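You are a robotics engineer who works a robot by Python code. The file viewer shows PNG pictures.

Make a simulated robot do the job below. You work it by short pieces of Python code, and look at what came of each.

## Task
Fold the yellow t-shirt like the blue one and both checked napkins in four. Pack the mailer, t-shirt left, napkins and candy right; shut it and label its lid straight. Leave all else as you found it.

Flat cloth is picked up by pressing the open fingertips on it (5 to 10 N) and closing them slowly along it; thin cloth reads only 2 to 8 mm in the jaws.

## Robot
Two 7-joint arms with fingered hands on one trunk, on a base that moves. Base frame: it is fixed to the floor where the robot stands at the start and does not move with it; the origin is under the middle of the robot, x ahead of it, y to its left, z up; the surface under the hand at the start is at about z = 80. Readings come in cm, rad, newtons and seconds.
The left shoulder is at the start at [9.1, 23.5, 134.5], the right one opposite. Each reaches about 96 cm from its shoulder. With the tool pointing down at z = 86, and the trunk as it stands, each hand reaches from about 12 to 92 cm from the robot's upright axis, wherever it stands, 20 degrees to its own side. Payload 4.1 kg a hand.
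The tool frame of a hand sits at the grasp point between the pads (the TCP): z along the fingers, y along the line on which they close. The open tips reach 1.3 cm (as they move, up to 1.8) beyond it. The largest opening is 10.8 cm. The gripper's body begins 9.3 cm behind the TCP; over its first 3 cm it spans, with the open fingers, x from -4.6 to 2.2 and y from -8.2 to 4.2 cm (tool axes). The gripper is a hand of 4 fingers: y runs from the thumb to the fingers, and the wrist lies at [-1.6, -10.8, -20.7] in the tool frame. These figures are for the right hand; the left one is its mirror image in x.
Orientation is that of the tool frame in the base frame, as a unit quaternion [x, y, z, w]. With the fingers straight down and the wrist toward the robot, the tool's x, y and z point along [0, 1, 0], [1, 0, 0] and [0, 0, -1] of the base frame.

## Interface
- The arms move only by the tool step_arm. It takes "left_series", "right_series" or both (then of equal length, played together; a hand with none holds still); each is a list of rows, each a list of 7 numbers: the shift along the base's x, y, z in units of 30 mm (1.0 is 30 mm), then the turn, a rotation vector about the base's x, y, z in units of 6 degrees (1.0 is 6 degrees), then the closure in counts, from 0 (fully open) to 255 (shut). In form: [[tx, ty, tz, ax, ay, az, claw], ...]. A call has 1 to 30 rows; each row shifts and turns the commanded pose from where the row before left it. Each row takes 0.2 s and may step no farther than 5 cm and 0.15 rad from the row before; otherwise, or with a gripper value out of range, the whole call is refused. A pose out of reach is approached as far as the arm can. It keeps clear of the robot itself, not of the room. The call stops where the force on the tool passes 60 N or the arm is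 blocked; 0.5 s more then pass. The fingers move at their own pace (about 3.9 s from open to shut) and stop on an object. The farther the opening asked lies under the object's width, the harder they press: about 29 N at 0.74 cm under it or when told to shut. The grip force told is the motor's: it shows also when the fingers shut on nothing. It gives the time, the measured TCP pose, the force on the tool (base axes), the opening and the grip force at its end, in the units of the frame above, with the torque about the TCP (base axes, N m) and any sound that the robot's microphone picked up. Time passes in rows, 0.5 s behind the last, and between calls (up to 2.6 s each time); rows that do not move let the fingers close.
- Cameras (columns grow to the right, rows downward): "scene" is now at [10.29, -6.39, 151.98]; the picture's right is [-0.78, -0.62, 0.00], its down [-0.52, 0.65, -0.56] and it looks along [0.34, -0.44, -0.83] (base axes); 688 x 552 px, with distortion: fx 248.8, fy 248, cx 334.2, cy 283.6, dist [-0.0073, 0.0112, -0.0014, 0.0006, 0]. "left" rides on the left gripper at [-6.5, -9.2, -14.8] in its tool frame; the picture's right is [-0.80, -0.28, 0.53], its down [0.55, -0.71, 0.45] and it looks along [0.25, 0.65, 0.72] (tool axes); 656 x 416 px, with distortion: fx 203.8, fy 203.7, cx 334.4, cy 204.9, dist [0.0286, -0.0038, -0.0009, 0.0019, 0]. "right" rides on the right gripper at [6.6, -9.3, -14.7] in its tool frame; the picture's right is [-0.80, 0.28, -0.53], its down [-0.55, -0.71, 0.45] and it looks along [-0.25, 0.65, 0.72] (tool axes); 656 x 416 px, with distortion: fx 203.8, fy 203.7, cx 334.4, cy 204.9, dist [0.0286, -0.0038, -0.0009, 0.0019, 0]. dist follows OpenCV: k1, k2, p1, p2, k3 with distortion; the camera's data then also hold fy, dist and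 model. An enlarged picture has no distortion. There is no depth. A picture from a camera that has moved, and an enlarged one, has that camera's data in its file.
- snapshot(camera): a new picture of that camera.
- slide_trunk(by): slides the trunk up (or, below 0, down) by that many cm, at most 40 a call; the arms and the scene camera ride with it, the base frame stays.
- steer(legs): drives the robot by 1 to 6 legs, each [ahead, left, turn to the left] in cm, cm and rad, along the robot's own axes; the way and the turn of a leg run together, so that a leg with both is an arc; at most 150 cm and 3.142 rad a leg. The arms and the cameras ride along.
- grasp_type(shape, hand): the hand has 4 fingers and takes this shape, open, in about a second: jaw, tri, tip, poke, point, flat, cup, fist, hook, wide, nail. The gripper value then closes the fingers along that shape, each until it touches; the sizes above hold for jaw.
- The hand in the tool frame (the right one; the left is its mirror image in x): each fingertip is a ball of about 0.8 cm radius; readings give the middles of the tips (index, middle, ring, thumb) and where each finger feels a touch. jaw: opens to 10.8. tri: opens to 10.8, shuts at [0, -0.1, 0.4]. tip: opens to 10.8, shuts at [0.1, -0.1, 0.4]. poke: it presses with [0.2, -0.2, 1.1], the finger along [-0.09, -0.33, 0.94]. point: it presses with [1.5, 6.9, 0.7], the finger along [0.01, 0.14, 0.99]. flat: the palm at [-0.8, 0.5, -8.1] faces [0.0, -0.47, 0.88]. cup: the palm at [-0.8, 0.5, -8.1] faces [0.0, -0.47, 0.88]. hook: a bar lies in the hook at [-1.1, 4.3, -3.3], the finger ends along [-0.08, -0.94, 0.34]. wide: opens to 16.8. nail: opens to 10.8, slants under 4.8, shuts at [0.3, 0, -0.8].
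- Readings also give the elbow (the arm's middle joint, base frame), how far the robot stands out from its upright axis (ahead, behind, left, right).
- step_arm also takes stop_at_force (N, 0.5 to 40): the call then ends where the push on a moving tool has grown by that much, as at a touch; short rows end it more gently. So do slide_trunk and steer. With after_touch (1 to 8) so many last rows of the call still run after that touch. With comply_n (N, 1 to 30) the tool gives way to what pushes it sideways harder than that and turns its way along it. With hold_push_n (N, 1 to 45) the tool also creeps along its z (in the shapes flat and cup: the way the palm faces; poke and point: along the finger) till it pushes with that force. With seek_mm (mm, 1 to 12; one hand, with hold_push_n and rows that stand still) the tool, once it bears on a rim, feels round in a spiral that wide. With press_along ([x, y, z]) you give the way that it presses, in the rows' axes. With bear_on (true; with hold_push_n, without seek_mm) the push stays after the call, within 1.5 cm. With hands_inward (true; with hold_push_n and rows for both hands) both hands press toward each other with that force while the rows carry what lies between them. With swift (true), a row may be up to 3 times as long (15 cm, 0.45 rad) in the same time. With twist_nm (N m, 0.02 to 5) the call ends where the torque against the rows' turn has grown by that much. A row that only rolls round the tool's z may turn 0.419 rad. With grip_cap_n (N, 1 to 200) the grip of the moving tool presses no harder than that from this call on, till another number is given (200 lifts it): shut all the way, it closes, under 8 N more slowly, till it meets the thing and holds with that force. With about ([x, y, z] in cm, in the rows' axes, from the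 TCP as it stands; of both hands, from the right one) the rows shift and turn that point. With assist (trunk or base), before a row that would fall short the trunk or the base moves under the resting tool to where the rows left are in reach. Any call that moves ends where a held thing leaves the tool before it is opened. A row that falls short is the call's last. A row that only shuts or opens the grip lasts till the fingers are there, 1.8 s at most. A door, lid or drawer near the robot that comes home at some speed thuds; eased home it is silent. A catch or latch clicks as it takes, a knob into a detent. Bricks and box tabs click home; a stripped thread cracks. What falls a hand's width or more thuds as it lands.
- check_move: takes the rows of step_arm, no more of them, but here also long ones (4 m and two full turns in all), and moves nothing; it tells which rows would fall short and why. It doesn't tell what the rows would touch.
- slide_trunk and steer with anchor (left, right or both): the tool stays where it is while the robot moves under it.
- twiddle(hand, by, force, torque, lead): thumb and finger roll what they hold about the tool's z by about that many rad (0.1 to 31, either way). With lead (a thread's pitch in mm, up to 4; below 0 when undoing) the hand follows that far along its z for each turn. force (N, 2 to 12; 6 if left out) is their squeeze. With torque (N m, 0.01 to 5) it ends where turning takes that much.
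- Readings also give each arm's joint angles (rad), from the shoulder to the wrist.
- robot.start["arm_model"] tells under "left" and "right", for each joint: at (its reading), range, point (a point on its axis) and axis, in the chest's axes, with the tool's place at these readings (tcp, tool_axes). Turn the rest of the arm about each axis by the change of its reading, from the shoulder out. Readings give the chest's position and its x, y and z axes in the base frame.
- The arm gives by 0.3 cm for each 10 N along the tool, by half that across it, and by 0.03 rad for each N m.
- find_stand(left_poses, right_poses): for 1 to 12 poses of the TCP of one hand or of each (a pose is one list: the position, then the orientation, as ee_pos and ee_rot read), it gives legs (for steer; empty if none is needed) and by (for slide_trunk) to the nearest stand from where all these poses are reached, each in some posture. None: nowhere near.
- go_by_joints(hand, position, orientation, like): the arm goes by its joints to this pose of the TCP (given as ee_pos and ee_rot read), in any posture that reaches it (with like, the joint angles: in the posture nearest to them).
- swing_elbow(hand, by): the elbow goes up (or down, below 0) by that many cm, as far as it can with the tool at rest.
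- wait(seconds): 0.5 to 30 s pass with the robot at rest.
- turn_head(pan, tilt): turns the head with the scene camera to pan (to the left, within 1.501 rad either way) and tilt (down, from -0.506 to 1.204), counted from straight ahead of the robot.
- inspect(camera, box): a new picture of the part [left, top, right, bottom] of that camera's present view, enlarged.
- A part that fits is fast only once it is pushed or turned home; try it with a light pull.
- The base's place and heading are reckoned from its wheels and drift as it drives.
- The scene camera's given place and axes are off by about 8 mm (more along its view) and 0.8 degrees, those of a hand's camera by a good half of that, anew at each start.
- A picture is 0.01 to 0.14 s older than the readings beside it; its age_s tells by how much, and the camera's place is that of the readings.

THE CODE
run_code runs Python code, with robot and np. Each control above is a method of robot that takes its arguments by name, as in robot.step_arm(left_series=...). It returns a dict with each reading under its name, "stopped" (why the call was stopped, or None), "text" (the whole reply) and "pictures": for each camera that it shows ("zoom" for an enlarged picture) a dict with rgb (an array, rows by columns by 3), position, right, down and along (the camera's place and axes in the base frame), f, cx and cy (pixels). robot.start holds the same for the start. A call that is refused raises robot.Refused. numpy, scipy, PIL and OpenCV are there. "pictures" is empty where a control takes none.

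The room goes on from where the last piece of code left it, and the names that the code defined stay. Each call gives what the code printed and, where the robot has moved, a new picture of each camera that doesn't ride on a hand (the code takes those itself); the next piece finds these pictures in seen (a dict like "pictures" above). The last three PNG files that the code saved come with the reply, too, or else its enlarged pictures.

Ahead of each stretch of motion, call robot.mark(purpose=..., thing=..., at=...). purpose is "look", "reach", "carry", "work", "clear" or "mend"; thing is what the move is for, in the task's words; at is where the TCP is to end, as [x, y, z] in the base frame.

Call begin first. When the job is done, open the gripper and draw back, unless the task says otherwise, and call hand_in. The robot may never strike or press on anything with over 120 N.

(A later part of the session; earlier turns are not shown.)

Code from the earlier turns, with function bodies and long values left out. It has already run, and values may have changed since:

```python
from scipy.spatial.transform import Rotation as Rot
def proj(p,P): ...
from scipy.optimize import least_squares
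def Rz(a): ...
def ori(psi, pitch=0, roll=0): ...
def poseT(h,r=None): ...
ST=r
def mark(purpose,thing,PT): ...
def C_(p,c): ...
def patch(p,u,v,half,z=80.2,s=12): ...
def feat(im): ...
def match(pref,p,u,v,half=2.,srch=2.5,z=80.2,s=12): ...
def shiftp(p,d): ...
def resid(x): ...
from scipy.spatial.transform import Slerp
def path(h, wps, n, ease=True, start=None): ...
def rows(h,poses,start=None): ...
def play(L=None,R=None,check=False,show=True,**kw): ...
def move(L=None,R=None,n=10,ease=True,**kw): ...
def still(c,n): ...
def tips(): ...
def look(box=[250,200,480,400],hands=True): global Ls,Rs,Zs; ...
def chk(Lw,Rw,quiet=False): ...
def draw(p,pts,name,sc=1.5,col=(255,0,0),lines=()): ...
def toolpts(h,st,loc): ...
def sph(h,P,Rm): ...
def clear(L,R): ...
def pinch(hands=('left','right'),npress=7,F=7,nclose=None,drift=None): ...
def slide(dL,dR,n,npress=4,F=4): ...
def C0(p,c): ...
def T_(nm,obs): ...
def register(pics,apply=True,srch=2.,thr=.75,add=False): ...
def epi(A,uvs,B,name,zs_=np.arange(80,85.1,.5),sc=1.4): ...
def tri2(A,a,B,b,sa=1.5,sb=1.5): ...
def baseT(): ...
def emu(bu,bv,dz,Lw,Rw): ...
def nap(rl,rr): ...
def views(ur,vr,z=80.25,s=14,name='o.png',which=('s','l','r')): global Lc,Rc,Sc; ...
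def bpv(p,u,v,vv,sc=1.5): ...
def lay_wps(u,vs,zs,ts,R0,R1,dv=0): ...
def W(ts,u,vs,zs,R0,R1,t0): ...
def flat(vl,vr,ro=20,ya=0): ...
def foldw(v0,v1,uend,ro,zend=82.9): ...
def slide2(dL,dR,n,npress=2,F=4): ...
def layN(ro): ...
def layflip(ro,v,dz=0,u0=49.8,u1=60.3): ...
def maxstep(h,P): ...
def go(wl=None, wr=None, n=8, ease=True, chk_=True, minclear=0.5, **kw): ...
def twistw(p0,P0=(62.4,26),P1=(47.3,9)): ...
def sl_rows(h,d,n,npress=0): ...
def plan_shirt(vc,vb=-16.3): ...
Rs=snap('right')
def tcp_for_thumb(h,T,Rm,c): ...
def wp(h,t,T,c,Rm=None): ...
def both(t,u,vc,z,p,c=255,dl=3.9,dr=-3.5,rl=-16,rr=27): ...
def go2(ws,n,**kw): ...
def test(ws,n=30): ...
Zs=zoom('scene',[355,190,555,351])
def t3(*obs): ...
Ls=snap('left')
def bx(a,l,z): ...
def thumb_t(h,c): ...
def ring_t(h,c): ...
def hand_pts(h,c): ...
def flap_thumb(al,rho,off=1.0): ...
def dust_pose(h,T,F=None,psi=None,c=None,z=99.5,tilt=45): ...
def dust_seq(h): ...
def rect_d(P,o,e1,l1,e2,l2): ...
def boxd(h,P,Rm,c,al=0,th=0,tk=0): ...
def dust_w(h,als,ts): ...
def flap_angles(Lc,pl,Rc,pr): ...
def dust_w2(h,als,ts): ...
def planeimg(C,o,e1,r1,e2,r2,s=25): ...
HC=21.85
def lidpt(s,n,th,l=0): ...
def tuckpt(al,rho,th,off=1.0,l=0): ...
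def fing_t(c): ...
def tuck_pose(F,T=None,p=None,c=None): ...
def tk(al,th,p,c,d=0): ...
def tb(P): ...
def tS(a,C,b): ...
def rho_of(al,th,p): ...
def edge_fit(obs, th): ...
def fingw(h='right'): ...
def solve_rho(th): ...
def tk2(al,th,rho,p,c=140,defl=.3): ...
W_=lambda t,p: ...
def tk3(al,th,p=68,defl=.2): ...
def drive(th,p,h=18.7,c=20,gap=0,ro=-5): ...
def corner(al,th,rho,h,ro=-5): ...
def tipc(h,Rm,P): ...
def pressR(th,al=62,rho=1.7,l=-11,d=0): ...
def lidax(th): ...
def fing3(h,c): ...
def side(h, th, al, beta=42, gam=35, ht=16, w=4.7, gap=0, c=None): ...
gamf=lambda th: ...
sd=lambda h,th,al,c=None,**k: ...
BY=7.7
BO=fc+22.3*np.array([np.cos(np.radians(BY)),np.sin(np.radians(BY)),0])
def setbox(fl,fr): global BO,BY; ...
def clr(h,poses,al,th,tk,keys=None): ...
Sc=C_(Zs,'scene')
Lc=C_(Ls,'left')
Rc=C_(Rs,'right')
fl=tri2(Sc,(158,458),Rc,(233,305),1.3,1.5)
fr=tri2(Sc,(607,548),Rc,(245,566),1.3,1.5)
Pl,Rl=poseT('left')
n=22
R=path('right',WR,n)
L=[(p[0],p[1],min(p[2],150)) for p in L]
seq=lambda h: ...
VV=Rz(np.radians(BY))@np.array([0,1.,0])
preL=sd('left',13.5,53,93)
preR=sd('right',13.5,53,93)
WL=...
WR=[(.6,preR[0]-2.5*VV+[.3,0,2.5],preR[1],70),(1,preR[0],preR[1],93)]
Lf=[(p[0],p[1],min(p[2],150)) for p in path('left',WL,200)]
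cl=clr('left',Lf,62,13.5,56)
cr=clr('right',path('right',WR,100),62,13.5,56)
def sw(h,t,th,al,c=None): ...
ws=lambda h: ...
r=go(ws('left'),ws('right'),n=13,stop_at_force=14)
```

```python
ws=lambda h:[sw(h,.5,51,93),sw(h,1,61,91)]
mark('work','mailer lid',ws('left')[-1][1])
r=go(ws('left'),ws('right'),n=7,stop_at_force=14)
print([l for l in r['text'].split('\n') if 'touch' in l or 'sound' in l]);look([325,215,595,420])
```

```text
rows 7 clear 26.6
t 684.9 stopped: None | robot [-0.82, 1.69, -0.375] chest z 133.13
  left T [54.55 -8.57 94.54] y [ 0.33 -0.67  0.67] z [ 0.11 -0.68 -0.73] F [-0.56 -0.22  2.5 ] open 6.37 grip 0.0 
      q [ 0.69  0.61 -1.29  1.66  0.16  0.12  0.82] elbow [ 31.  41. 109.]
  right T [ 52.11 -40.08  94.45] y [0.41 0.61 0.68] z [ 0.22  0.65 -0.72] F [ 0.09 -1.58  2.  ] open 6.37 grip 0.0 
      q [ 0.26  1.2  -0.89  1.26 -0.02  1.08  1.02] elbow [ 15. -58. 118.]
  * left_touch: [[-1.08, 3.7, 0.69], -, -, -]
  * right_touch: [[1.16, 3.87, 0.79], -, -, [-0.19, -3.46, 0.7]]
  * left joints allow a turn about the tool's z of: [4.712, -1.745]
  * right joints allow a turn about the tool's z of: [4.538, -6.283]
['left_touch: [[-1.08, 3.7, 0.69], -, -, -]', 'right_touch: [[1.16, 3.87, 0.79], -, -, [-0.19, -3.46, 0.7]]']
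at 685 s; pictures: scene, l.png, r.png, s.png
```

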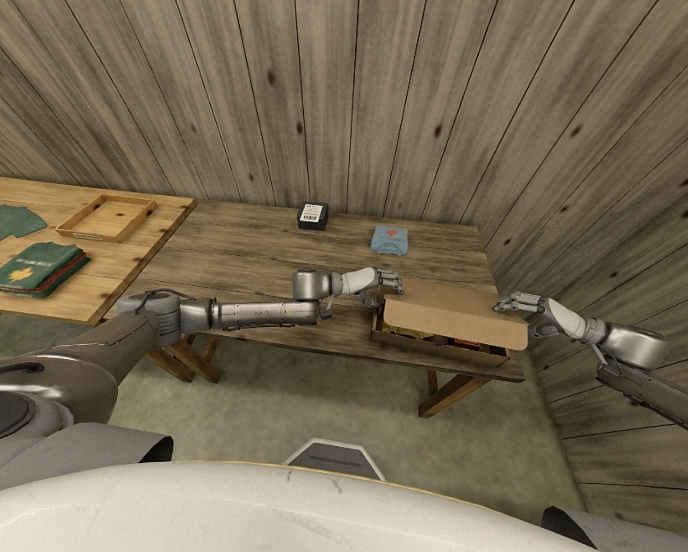

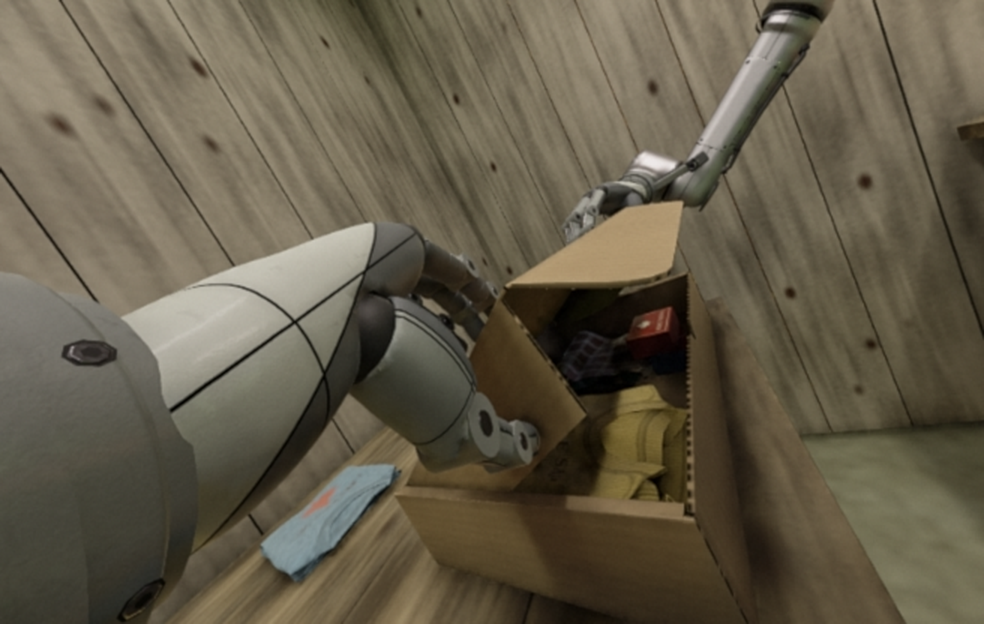

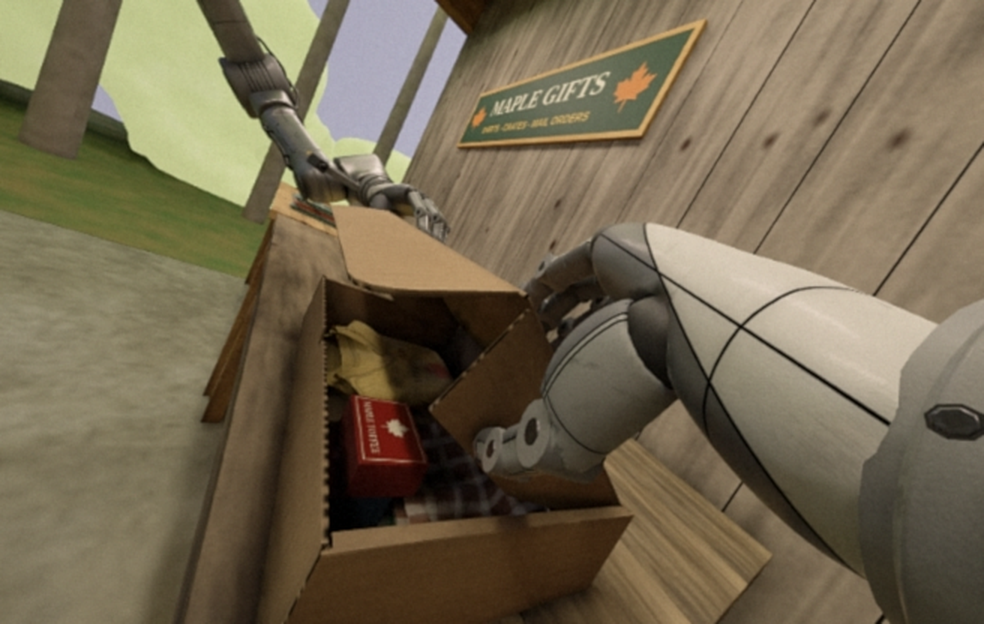

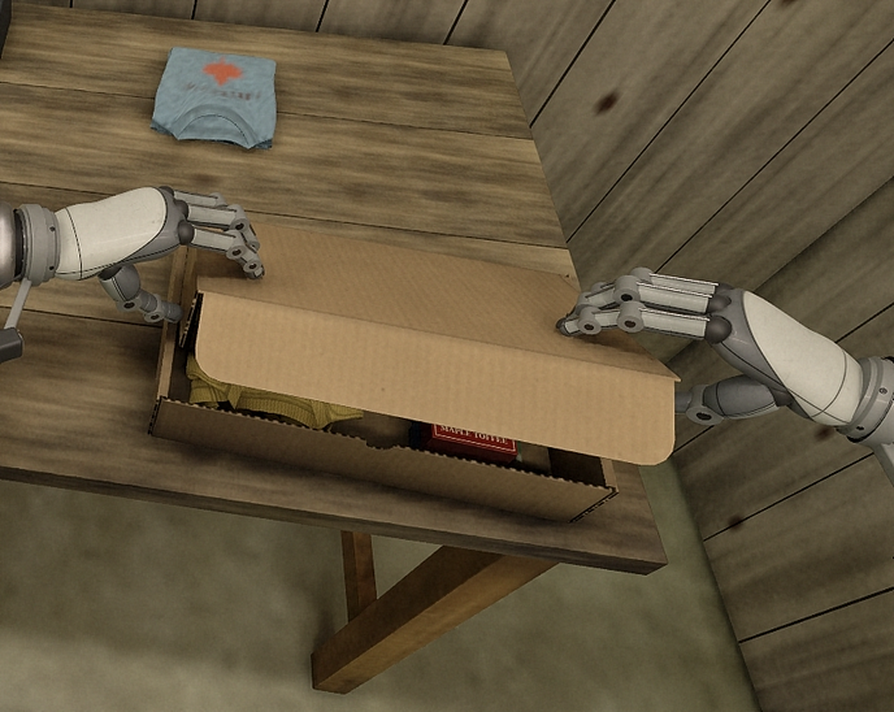

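```python
import inspect as _I
look([220,170,500,420])
print(poseT('left'),poseT('right'))
print({k:v for k,v in ST.items() if k not in('pictures','text')})
print(HC)
```

```text
(array([54.55, -8.57, 94.54]), array([[ 0.94,  0.33,  0.11],
       [ 0.31, -0.67, -0.68],
       [-0.15,  0.67, -0.73]])) (array([ 52.11, -40.08,  94.45]), array([[-0.88,  0.41,  0.22],
       [ 0.45,  0.61,  0.65],
       [ 0.14,  0.68, -0.72]]))
{'stopped': None, 't': 684.9, 'left_ee_pos': [47.46, -27.59, 94.54], 'left_ee_rot': [0.93, -0.001, -0.079, 0.36], 'left_ft_force': [-0.6, 0.0, 2.5], 'left_wrist_torque': [0.21, 0.0, 0.15], 'left_opening': 6.37, 'left_finger_force': 0.0, 'left_shape': 'jaw', 'left_fingertips': [[-0.85, 4.2, 0.38], [1.06, 3.96, 0.34], [2.77, 3.69, 0.09], [0.42, -3.82, 0.32]], 'left_touch': [[-1.08, 3.7, 0.69], None, None, None], 'left_joint angles': [0.686, 0.607, -1.288, 1.655, 0.159, 0.117, 0.817], 'left_elbow': [44.3, 26.9, 109.1], 'right_ee_pos': [33.47, -55.93, 94.45], 'right_ee_rot': [0.406, 0.835, 0.36, 0.092], 'right_ft_force': [-0.5, -1.5, 2.0], 'right_wrist_torque': [-0.23, 0.01, -0.02], 'right_opening': 6.37, 'right_finger_force': 0.0, 'right_shape': 'jaw', 'right_fingertips': [[0.87, 4.51, 0.48], [-0.95, 3.64, 0.33], [-2.76, 3.54, 0.03], [-0.39, -3.94, 0.35]], 'right_touch': [[1.16, 3.87, 0.79], None, None, [-0.19, -3.46, 0.7]], 'right_joint angles': [0.26, 1.203, -0.89, 1.264, -0.021, 1.077, 1.025], 'right_elbow': [-7.9, -58.6, 118.5], "left joints allow a turn about the tool's z of": [4.712, -1.745], "right joints allow a turn about the tool's z of": [4.538, -6.283], 'trunk travel left (down, up)': [-83.8, 10.2], 'robot x, y, heading': [-0.82, 1.69, -0.375], 'stands out': [61.0, 29.0, 47.0, 67.0], 'chest position': [-0.85, 1.15, 133.13], 'chest axes': [[0.9285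, -0.3713, -0.0032], [0.3713, 0.9285, 0.0016], [0.0024, -0.0027, 1.0]], 'head pan, tilt': [0.15, 0.901]}
21.85
at 685 s; pictures: l.png, r.png, s.png
```

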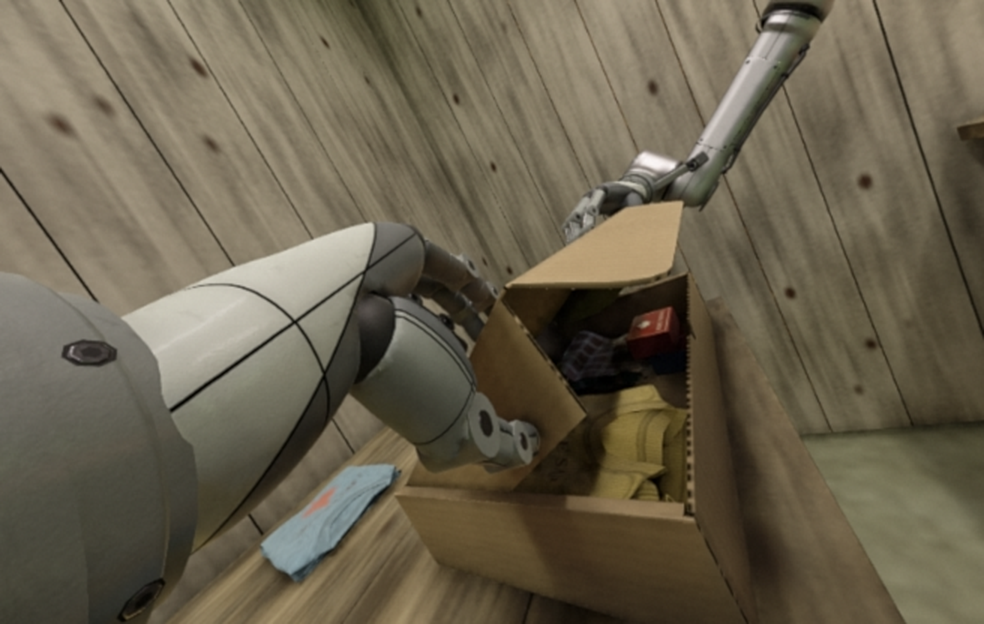

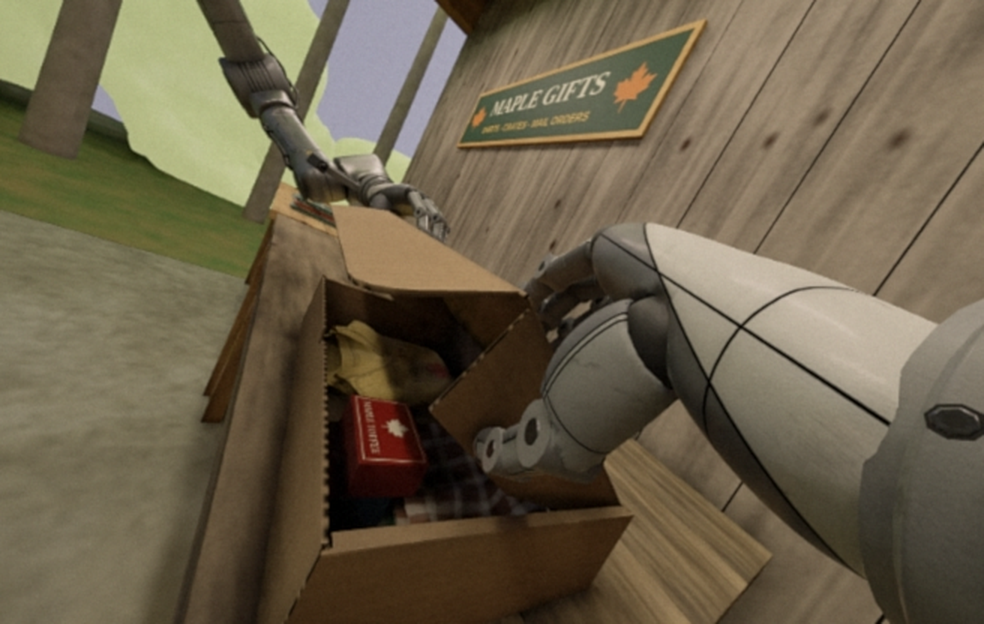

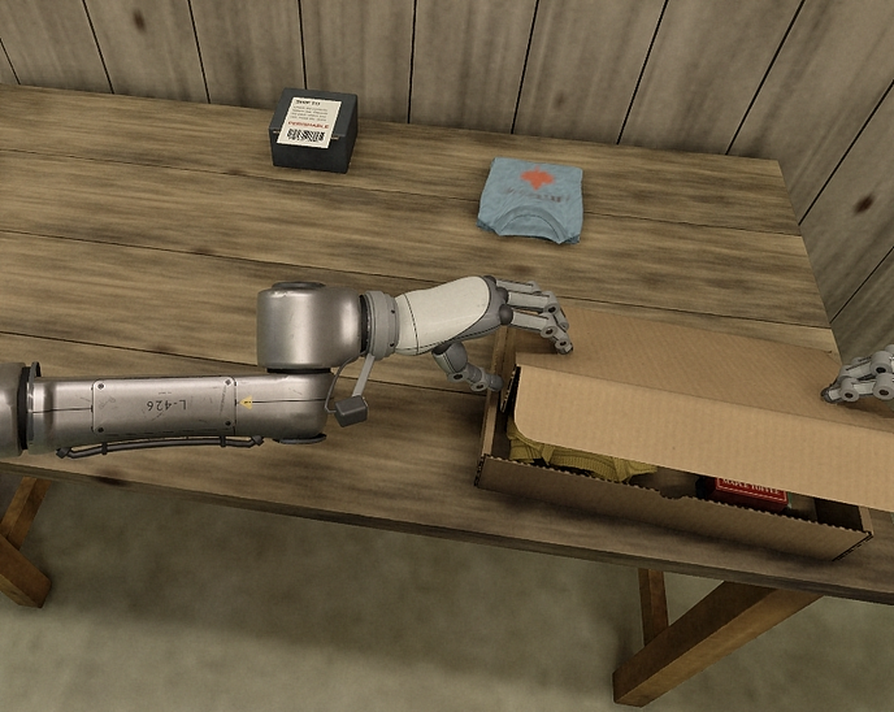

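```python
def lidco(P,th):
    S,N,V=lidax(th);O=lidpt(0,0,th);return np.round([(P-O)@S,(P-O)@N,(P-O)@V],2)
for h in('left','right'):
    P,Rm=poseT(h);t=np.array(ST[h+'_fingertips']);print(h,[lidco(P+Rm@x,61) for x in t],[tb(P+Rm@x) for x in t])
P0,R0=poseT('left');S,N,V=lidax(61)
d1=drive(61,8,18,15,gap=3.5);d2=drive(64,8,18,15,gap=0)
Rmid=Slerp([0,1],Rot.from_matrix([R0,d1[1]]))
wl=[(.16,P0+2.6*V-2.0*N,R0,90),(.38,P0+2.5*V-8*N+1*S,Rmid(.2).as_matrix(),65),(.62,(P0+d1[0])/2-6.5*N+1.0*S,Rmid(.68).as_matrix(),30),W_(.85,d1),W_(1,d2)]
pp=path('left',wl,80)
for p in pp[::4]+pp[-1:]: print(tb(p[0]),int(p[2]),boxd('left',*p,65,61,56))
print(d1[0],d2[0])
L=path('left',wl,18);print(maxstep('left',L));play(L,None,check=True)
print(clear(L,[poseT('right')+(0,)]*18).min())
```

```text
left [array([17.83, -1.21, 12.57]), array([16.19, -1.64, 13.48]), array([14.83, -2.11, 14.48]), array([16.8 ,  4.52, 18.23])] [array([-14.86,  12.57,   9.7 ]), array([-13.21,  13.48,   9.29]), array([-11.8 ,  14.48,   9.04]), array([-16.73,  18.23,   4.19])]
right [array([ 17.82,  -1.3 , -12.23]), array([ 16.31,  -1.3 , -13.58]), array([ 14.88,  -1.97, -14.53]), array([ 16.73,   4.72, -18.2 ])] [array([-14.81, -12.23,   9.77]), array([-13.48, -13.58,   9.04]), array([-11.91, -14.53,   8.94]), array([-16.77, -18.2 ,   3.98])]
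[-15.7   15.99   7.07] 100 {'lid': (0.11, 11), 'tuck': (2.97, 6), 'fl': (-1.0, 48), 'fr': (29.25, 11), 'rim': (2.68, 50)}
[-15.55  16.67   7.27] 96 {'lid': (0.41, 11), 'tuck': (3.19, 6), 'fl': (-0.81, 50), 'fr': (29.91, 11), 'rim': (2.87, 50)}
[-15.36  17.43   7.61] 93 {'lid': (0.85, 11), 'tuck': (3.48, 7), 'fl': (-0.41, 50), 'fr': (30.64, 11), 'rim': (3.33, 50)}
[-15.1   18.11   8.12] 89 {'lid': (1.48, 11), 'tuck': (3.84, 11), 'fl': (0.47, 50), 'fr': (31.31, 11), 'rim': (4.01, 50)}
[-14.76  18.44   8.79] 84 {'lid': (2.32, 11), 'tuck': (4.31, 11), 'fl': (1.12, 50), 'fr': (31.64, 11), 'rim': (4.71, 50)}
[-14.23  18.46   9.96] 78 {'lid': (3.1, 50), 'tuck': (5.38, 11), 'fl': (1.7, 50), 'fr': (31.76, 11), 'rim': (5.83, 50)}
[-13.56  18.47  11.73] 72 {'lid': (2.76, 50), 'tuck': (5.0, 50), 'fl': (2.51, 50), 'fr': (32.05, 11), 'rim': (7.55, 50)}
[-12.95  18.43  13.54] 66 {'lid': (3.15, 50), 'tuck': (4.83, 50), 'fl': (3.26, 50), 'fr': (32.44, 11), 'rim': (9.33, 50)}
[-12.73  18.29  14.6 ] 60 {'lid': (3.52, 50), 'tuck': (4.71, 50), 'fl': (3.62, 50), 'fr': (32.62, 11), 'rim': (10.39, 50)}
[-13.05  16.62  15.12] 52 {'lid': (2.39, 50), 'tuck': (3.06, 50), 'fl': (2.52, 50), 'fr': (31.29, 11), 'rim': (10.89, 50)}
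[-13.76  13.4   15.53] 45 {'lid': (1.75, 50), 'tuck': (1.78, 50), 'fl': (2.76, 50), 'fr': (28.53, 11), 'rim': (11.82, 50)}
[-14.65   9.89  15.77] 38 {'lid': (1.8, 50), 'tuck': (1.8, 50), 'fl': (5.88, 50), 'fr': (25.55, 11), 'rim': (12.81, 50)}
[-15.54   7.21  15.76] 31 {'lid': (2.3, 50), 'tuck': (2.3, 50), 'fl': (8.9, 50), 'fr': (23.29, 11), 'rim': (12.84, 50)}
[-16.55   4.56  15.13] 27 {'lid': (2.67, 50), 'tuck': (2.53, 50), 'fl': (11.8, 50), 'fr': (20.76, 11), 'rim': (12.35, 50)}
[-17.63   2.21  14.11] 23 {'lid': (3.26, 50), 'tuck': (2.42, 50), 'fl': (14.03, 35), 'fr': (18.39, 11), 'rim': (11.59, 50)}
[-18.64   0.74  12.98] 20 {'lid': (4.1, 50), 'tuck': (2.16, 50), 'fl': (14.28, 35), 'fr': (16.85, 11), 'rim': (10.84, 50)}
[-19.48   0.37  11.97] 17 {'lid': (3.05, 23), 'tuck': (1.82, 50), 'fl': (13.91, 35), 'fr': (16.4, 11), 'rim': (10.21, 50)}
[-20.17   0.33  10.95] 15 {'lid': (1.85, 23), 'tuck': (1.24, 50), 'fl': (13.65, 35), 'fr': (16.11, 11), 'rim': (9.47, 50)}
[-20.72   0.32   9.92] 15 {'lid': (0.68, 23), 'tuck': (0.86, 50), 'fl': (13.45, 30), 'fr': (15.93, 11), 'rim': (8.76, 50)}
[-21.16   0.35   8.99] 15 {'lid': (-0.34, 23), 'tuck': (1.01, 50), 'fl': (13.12, 27), 'fr': (15.88, 11), 'rim': (8.17, 50)}
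[-21.43   0.39   8.39] 15 {'lid': (-1.0, 23), 'tuck': (1.33, 50), 'fl': (12.89, 27), 'fr': (15.91, 11), 'rim': (7.8, 50)}
[ 49.86 -23.7   99.76] [ 47.68 -23.53  95.89]
(np.float64(4.0593907937972595), np.float64(0.1748538761623548))
every row is in reach
left fingertips at the last pose, as now bent (base frame): [[38.9, -41.7, 96.1], [39.6, -39.9, 95.9], [40.1, -38.2, 96.1], [32.4, -37.0, 95.0]]
12.8
at 685 s; pictures: scene
```

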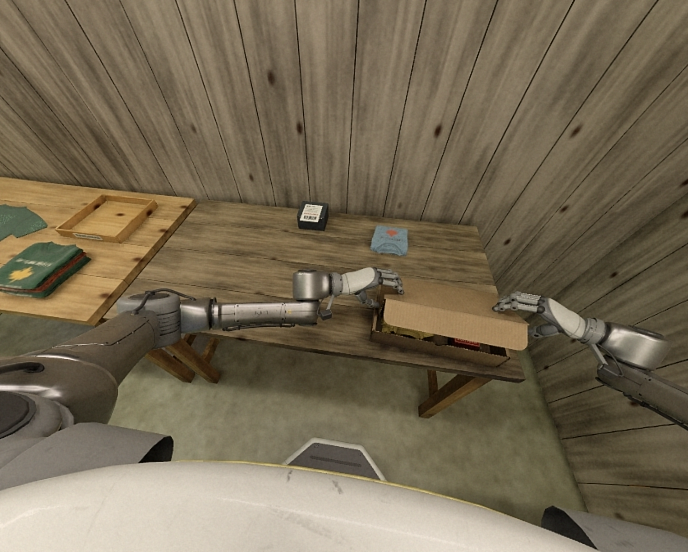

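```python
wl=[(.14,P0+2.6*V-2.0*N,R0,90),(.34,P0+2.7*V-8.5*N+1*S,Rmid(.2).as_matrix(),65),(.60,(P0+d1[0])/2-7.5*N+1.2*S,Rmid(.68).as_matrix(),30),W_(.84,drive(61,8,18,8,gap=3.8)),W_(1,drive(64,8,18,8))]
pp=path('left',wl,80);print(clr('left',pp[15:-8],65,60,56).min(),clr('left',pp,65,62,56,['tuck']).min())
mark('reach','mailer lid',wl[-1][1])
r=go(wl,None,18)
look([330,220,570,410])
```

```text
0.61 1.15
rows 20 clear 12.9
t 689.5 stopped: None | robot [-0.82, 1.69, -0.375] chest z 133.11
  left T [ 47.55 -23.52  95.97] y [ 0.99 -0.08  0.15] z [ 0.14 -0.1  -0.99] F [ 0.56 -2.47  3.5 ] open 10.3 grip 0.1 
      q [ 1.02 -0.03 -1.5   1.68  0.16 -1.67  1.79] elbow [ 38.  15. 112.]
  right T [ 52.09 -40.11  94.37] y [0.42 0.61 0.67] z [ 0.22  0.65 -0.73] F [-0.8 -1.5 -0.3] open 6.76 grip 0.2 
      q [ 0.26  1.2  -0.89  1.27 -0.02  1.07  1.03] elbow [ 15. -58. 118.]
  * left_touch: [[-0.79, 5.61, 0.89], [1.0, 5.79, 0.75], -, -]
  * right_touch: [-, -, -, [-0.14, -3.68, 0.68]]
  * left joints allow a turn about the tool's z of: [1.92, -0.698]
at 690 s; pictures: scene, l.png, r.png, s.png
```

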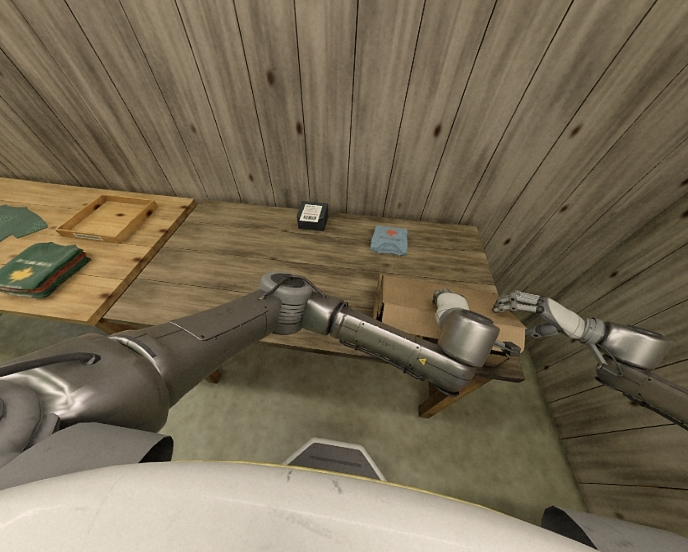

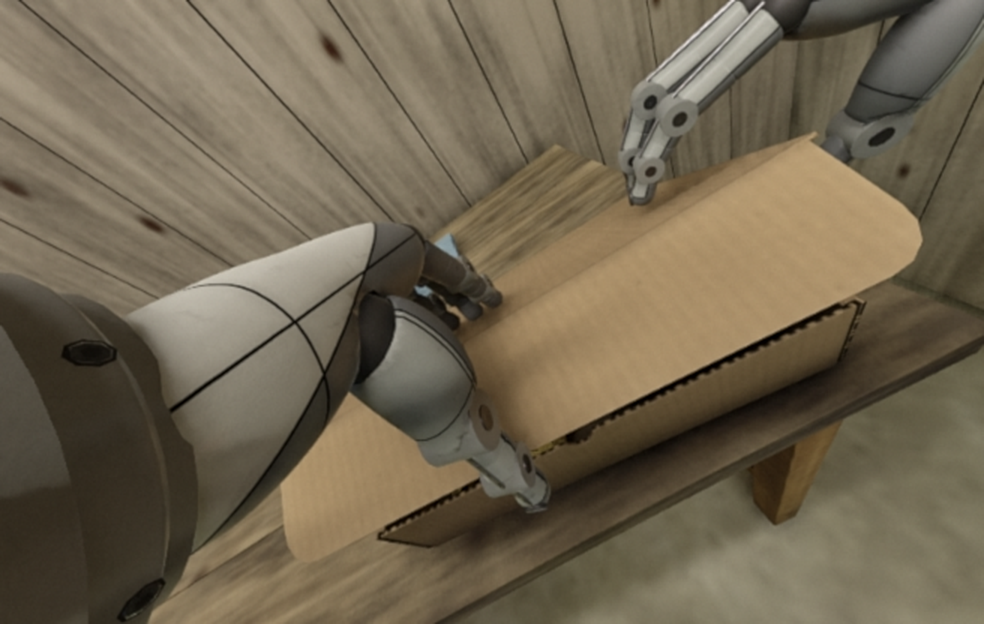

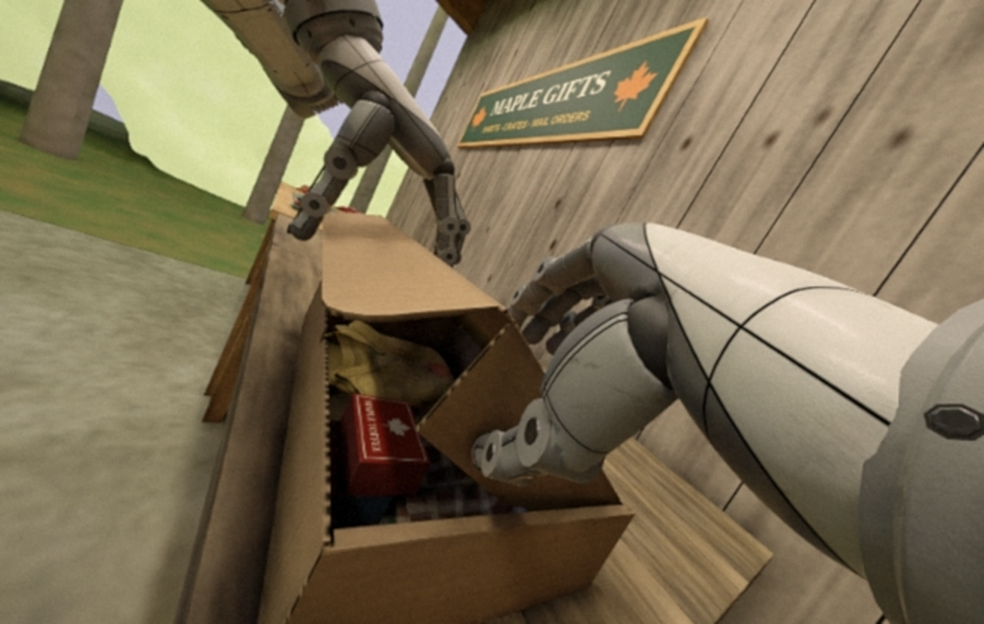

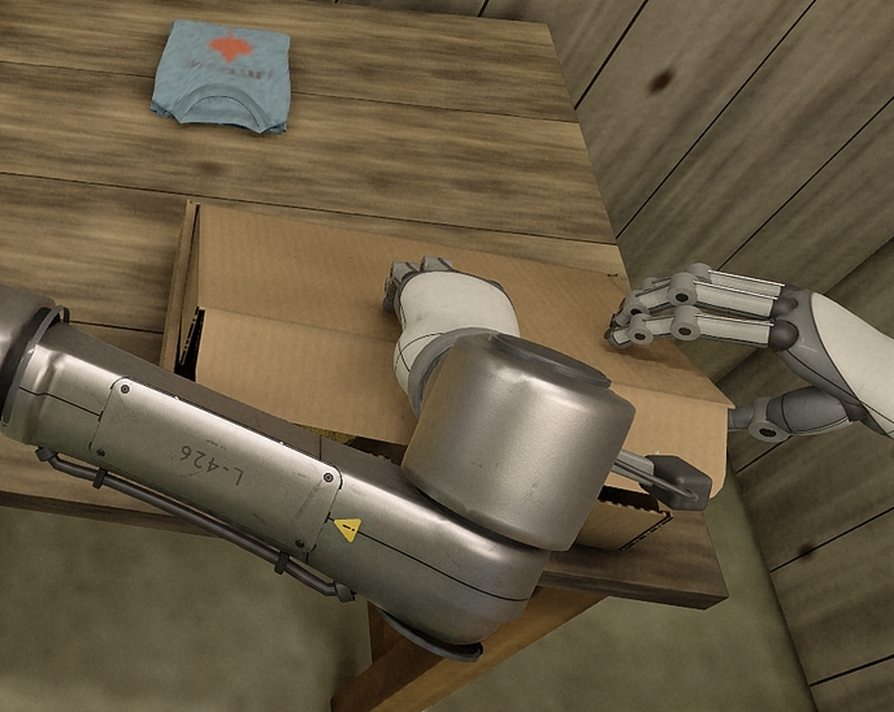

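```python
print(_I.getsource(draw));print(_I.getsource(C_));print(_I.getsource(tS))
for h in('left','right'):
    P,Rm=poseT(h);t=np.array(ST[h+'_fingertips']);print(h,[lidco(P+Rm@x,64) for x in t])
def overlay(pic,cam,name,th,al,sc=1.5):
    import cv2
    C=C_(pic,cam);im=cv2.resize(np.ascontiguousarray(pic['rgb']),None,fx=sc,fy=sc,interpolation=cv2.INTER_CUBIC)
    def pl(pts,col):
        q=np.concatenate([np.linspace(a,b,12) for a,b in zip(pts,pts[1:])]);uv=(proj(C,q)+.5)*sc-.5
        for p in uv:
            if np.all(np.abs(p)<5000): cv2.circle(im,(int(round(p[0])),int(round(p[1]))),1,col,-1)
    pl([bx(.3,19.1,87.4),bx(-22.3,19.1,87.4),bx(-22.3,-19.1,87.4),bx(.3,-19.1,87.4),bx(.3,19.1,87.4)],(0,255,0))
    pl([bx(-22.3,19.1,80.15),bx(-22.3,-19.1,80.15),bx(.3,-19.1,80.15)],(0,255,255))
    pl([lidpt(0,0,th,17.57),lidpt(HC,0,th,17.57),lidpt(HC,0,th,-17.57),lidpt(0,0,th,-17.57)],(255,0,0))
    pl([tuckpt(al,6.8,th,0,15),tuckpt(al,6.8,th,0,-15)],(0,0,255))
    from PIL import Image;Image.fromarray(im).save(name)
overlay(Ls,'left','l.png',64,56);overlay(Rs,'right','r.png',64,56);overlay(Zs,'zoom','s.png',64,56,1.3)
```

```text
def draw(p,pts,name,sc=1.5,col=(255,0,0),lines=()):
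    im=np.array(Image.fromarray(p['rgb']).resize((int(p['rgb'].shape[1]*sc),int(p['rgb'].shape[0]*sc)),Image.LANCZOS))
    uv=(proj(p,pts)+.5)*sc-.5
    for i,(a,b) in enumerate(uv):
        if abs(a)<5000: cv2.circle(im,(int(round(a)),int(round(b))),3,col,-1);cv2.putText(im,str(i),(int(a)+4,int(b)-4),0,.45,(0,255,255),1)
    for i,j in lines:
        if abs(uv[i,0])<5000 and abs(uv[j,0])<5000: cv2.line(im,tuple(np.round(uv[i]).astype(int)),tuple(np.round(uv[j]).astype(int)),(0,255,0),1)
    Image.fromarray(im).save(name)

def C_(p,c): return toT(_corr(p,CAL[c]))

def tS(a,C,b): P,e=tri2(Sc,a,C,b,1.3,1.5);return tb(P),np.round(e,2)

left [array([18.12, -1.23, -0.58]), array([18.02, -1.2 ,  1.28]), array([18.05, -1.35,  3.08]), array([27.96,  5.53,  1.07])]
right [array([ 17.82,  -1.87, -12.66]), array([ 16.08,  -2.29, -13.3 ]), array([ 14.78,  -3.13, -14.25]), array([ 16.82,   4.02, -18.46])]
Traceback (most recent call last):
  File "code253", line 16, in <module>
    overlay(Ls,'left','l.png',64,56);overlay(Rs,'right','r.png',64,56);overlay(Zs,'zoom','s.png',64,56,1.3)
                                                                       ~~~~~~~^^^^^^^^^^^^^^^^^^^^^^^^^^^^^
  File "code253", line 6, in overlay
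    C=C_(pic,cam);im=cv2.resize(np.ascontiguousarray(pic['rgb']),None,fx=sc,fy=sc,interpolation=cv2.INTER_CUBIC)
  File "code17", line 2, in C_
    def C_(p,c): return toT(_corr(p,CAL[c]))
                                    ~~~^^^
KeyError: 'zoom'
at 690 s; pictures: l.png, r.png
```

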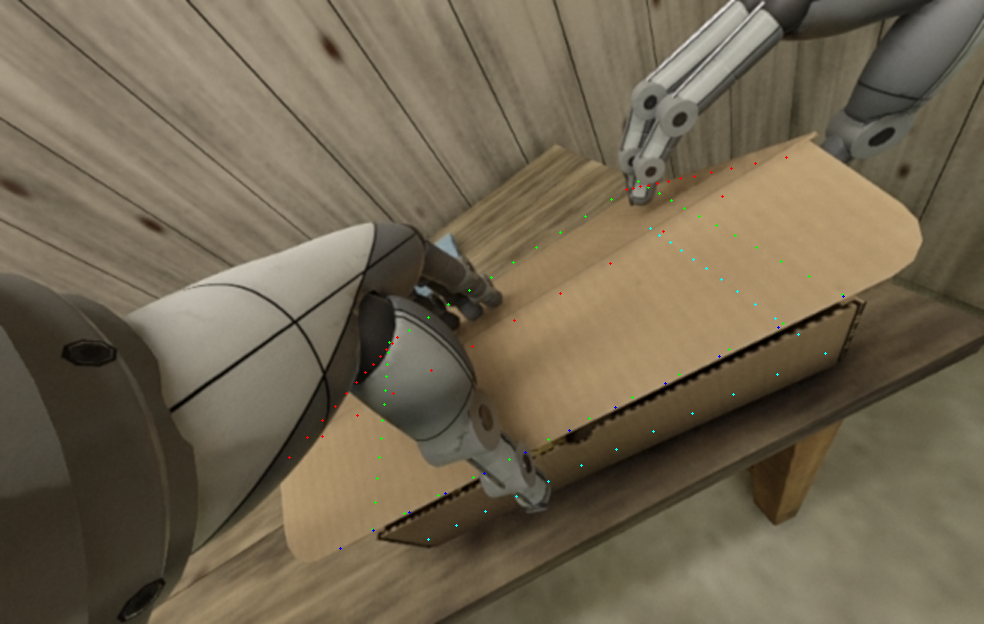

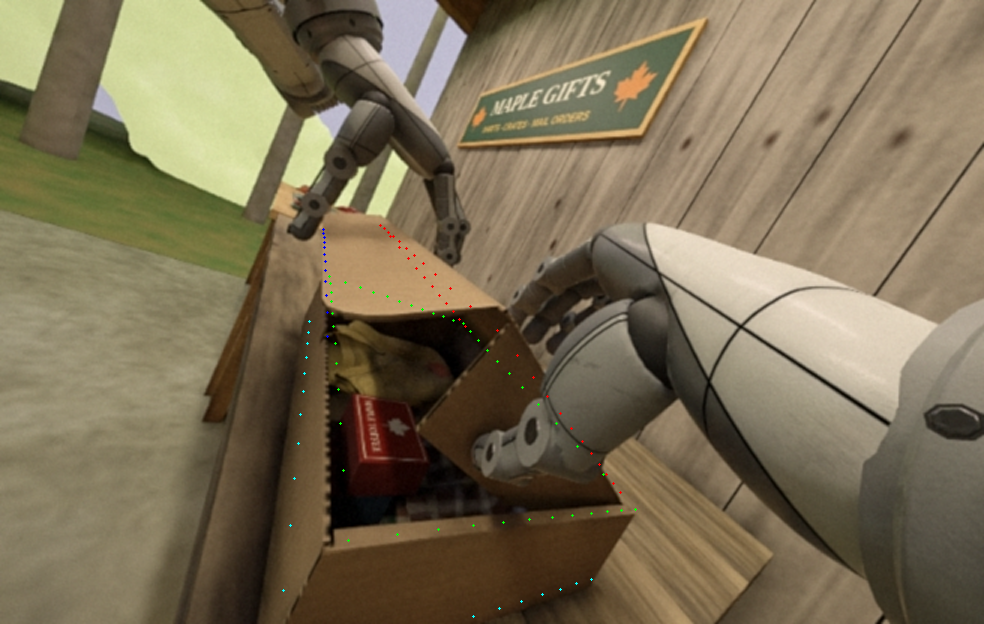

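```python
Lc=C_(Ls,'left');Rc=C_(Rs,'right');Sc=C_(Zs,'scene')
Pfr,e=tri2(Lc,(866,301),Rc,(322,548),1.5,1.5);print(Pfr,e,tb(Pfr))
def onz(C,p,sc,z):
    f=lambda x:((proj(C,[np.r_[x,z]])[0]+.5)*sc-.5)-np.array(p)
    return np.r_[least_squares(f,[55,-25]).x,z]
Pfl=onz(Lc,(378,539),1.5,87.4);print(Pfl,tb(Pfl),tb(onz(Lc,(866,301),1.5,87.4)),tb(onz(Rc,(322,548),1.5,87.4)),tb(onz(Rc,(634,512),1.5,87.4)),tb(onz(Sc,(187,201),1.3,87.4)))
```

```text
[ 44.31 -43.07  87.49] [0.02 0.02] [-23.28 -19.36  -0.01]
[47.27 -5.47 87.4 ] [-23.23  18.36  -0.1 ] [-23.27 -19.41  -0.1 ] [-23.23 -19.28  -0.1 ] [ -0.28 -19.37  -0.1 ] [-0.71 18.43 -0.1 ]
at 690 s; pictures: none, as the robot has not moved
```

```python
setbox(Pfl,Pfr);UU=Rz(np.radians(BY))@np.array([1.,0,0]);VV=Rz(np.radians(BY))@np.array([0,1.,0])
def lidth():
    P,Rm=poseT('left');t=np.array(ST['left_fingertips'])[:2];F=P+Rm@t.mean(0)
    th=least_squares(lambda x:[(F-lidpt(0,0,x[0]))@lidax(x[0])[1]+1.0],[64]).x[0];return th,lidco(F,th)
print(lidth())
overlay(Ls,'left','l.png',lidth()[0],56);overlay(Rs,'right','r.png',lidth()[0],56)
def backgap(P,Rm,c):
    H=hand_pts('right',c);W=(P+H[:,:3]@Rm.T-BO)@Rz(np.radians(BY));W[:,2]-=87.5
    d=rect_d(W,np.array([.3,0,0]),np.array([0,1.,0]),(-19,19),np.array([0,0,1.]),(-7,0))-H[:,3]
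    return d[:36].min(),d[36:51].min(),W[11],W[50]
def backpose(c,pit,ro,z,l,gap=0.):
    f=lambda x:np.array(backgap(bx(x[0],l,z),ori(x[1],pit,ro),c)[:2])-gap
    x=least_squares(f,[2.,90+BY]).x;return bx(x[0],l,z),ori(x[1],pit,ro),c,x
for c,pit,ro,z in[(60,5,-5,85.3),(60,3,0,85.3),(60,5,-10,85.3),(100,5,-5,85.3),(60,10,-5,85.3)]:
    b=backpose(c,pit,ro,z,.8);print(c,pit,ro,b[3],b[0],backgap(*b[:3]),boxd('right',*b[:3],90,66,56)['lid'])
    chk(None,[(bx(-6,-24,98),poseT('right')[1]),(bx(2,-8,95),b[1]),(b[0]+.8*UU+[0,0,5],b[1]),(b[0],b[1])])
```

```text
box [ 68.03 -25.92   0.  ] -4.489782673502348 37.721069115118624
(np.float64(61.89844180542468), array([17.25, -1.  ,  0.75]))
60 5 -5 [ 2.01 80.1 ] [ 70.1  -25.28  85.3 ] (np.float64(2.5884960841437987e-11), np.float64(5.262457136723242e-13), array([ 1.62,  5.77, -2.25]), array([ 2.09, -4.06, -2.88])) (0.15, 6)
    every row is in reach
60 3 0 [ 1.79 79.49] [ 69.87 -25.26  85.3 ] (np.float64(-5.145883719137601e-13), np.float64(-6.563638521583925e-13), array([ 1.41,  5.77, -2.34]), array([ 1.79, -4.08, -2.75])) (0.15, 6)
    every row is in reach
60 5 -10 [ 2.24 80.42] [ 70.32 -25.3   85.3 ] (np.float64(2.3349877587008905e-11), np.float64(6.893374759897597e-12), array([ 1.86,  5.77, -2.32]), array([ 2.36, -4.07, -2.83])) (0.15, 44)
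    every row is in reach
100 5 -5 [ 2.03 79.39] [ 70.11 -25.28  85.3 ] (np.float64(4.963807143099075e-13), np.float64(3.5860203695392556e-13), array([ 1.6 ,  4.95, -2.32]), array([ 2.01, -3.24, -2.82])) (0.15, 44)
    every row is in reach
60 10 -5 [ 1.99 80.75] [ 70.08 -25.28  85.3 ] (np.float64(-9.992007221626409e-16), np.float64(9.325873406851315e-15), array([ 1.54,  5.75, -1.82]), array([ 2.13, -3.99, -3.3 ])) (0.17, 7)
    every row is in reach
at 690 s; pictures: scene, l.png, r.png
```

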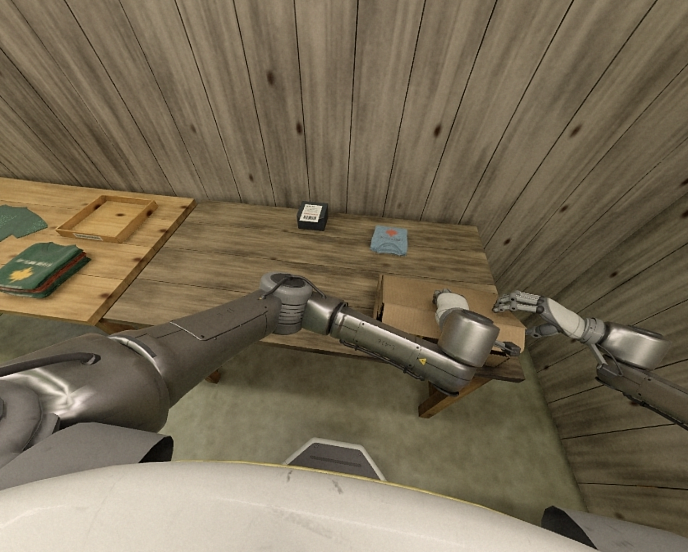

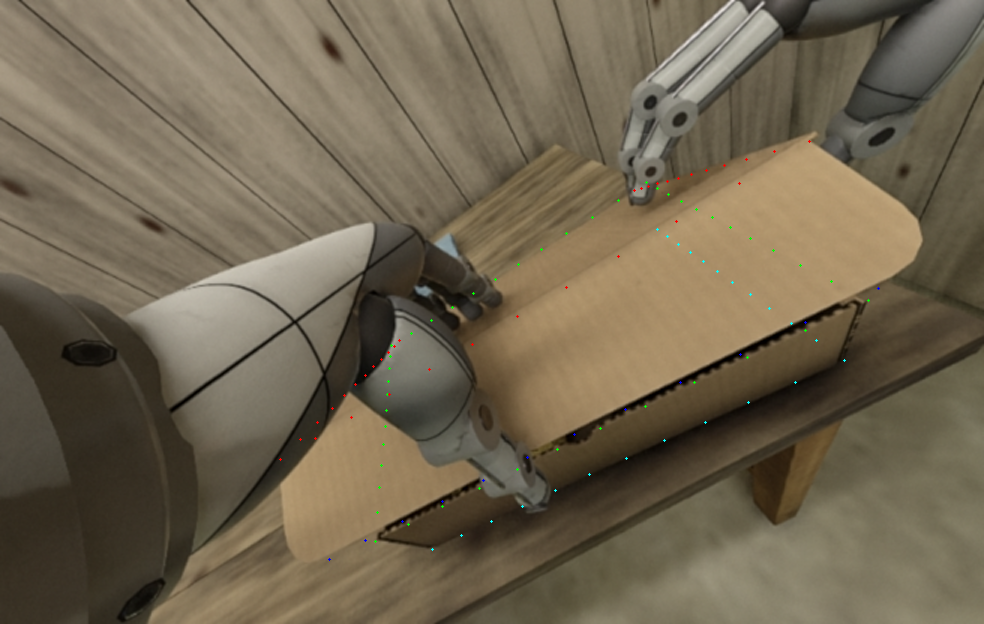

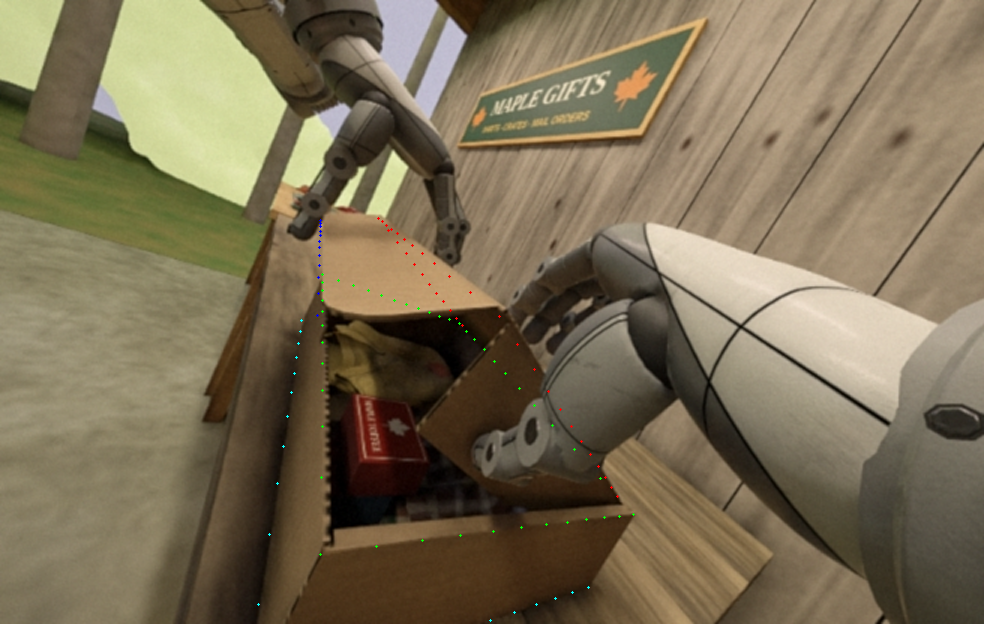

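```python
bp=backpose(60,3,0,85.3,.8,gap=.05);P0,R0=poseT('right');S,N,V=lidax(62)
Rmid=Slerp([0,1],Rot.from_matrix([R0,bp[1]]))
wr=[(.14,P0-2.6*V-1.8*N+.6*UU,R0,90),(.36,bx(-7,-18.5,97.0),Rmid(.3).as_matrix(),70),(.62,bx(2.0,-7,93.8),Rmid(.85).as_matrix(),60),(.80,bp[0]+1.2*UU+[0,0,3.2]-.5*VV,bp[1],60),(.92,bp[0]+.8*UU+[0,0,.5],bp[1],60),(1,bp[0],bp[1],60)]
pp=path('right',wr,80)
cl=clr('right',pp,66,62,58);print(np.round(cl[::4],1),np.round([min(backgap(*p)[:2]) for p in pp[56::2]],2))
assert cl[14:72].min()>.4
mark('reach','mailer (steady its back wall)',bp[0])
r=go(None,wr,19)
look([330,220,570,410]);print(lidth())
```

```text
[-1.  -0.9 -0.3  0.6  1.4  2.2  3.1  3.8  4.2  3.7  3.8  4.3  4.1  3.   2.1  1.5  1.4  1.1  0.8  0.5] [1.97 1.66 1.39 1.29 1.21 1.05 0.91 0.8  0.66 0.49 0.31 0.13]
rows 19 clear 12.3
t 693.7 stopped: None | robot [-0.82, 1.69, -0.375] chest z 133.11
  left T [ 47.52 -23.55  95.92] y [ 0.99 -0.08  0.14] z [ 0.13 -0.09 -0.99] F [ 0.3  -1.82  3.  ] open 10.37 grip 0.0 
      q [ 1.02 -0.03 -1.5   1.67  0.17 -1.68  1.79] elbow [ 37.  15. 112.]
  right T [ 70.02 -25.21  85.35] y [0.18 0.98 0.05] z [ 0.01  0.05 -1.  ] F [-1.17 -0.58 -0.6 ] open 8.09 grip 0.0 
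      q [ 0.99  0.68 -1.45  0.59 -0.64  1.01  1.36] elbow [ 38. -40. 118.]
  * left_touch: [-, [1.01, 5.67, 0.96], -, -]
  * right joints allow a turn about the tool's z of: [1.222, -0.175]
(np.float64(62.40666750458311), array([17.21, -1.  ,  0.76]))
at 694 s; pictures: scene, l.png, r.png, s.png
```

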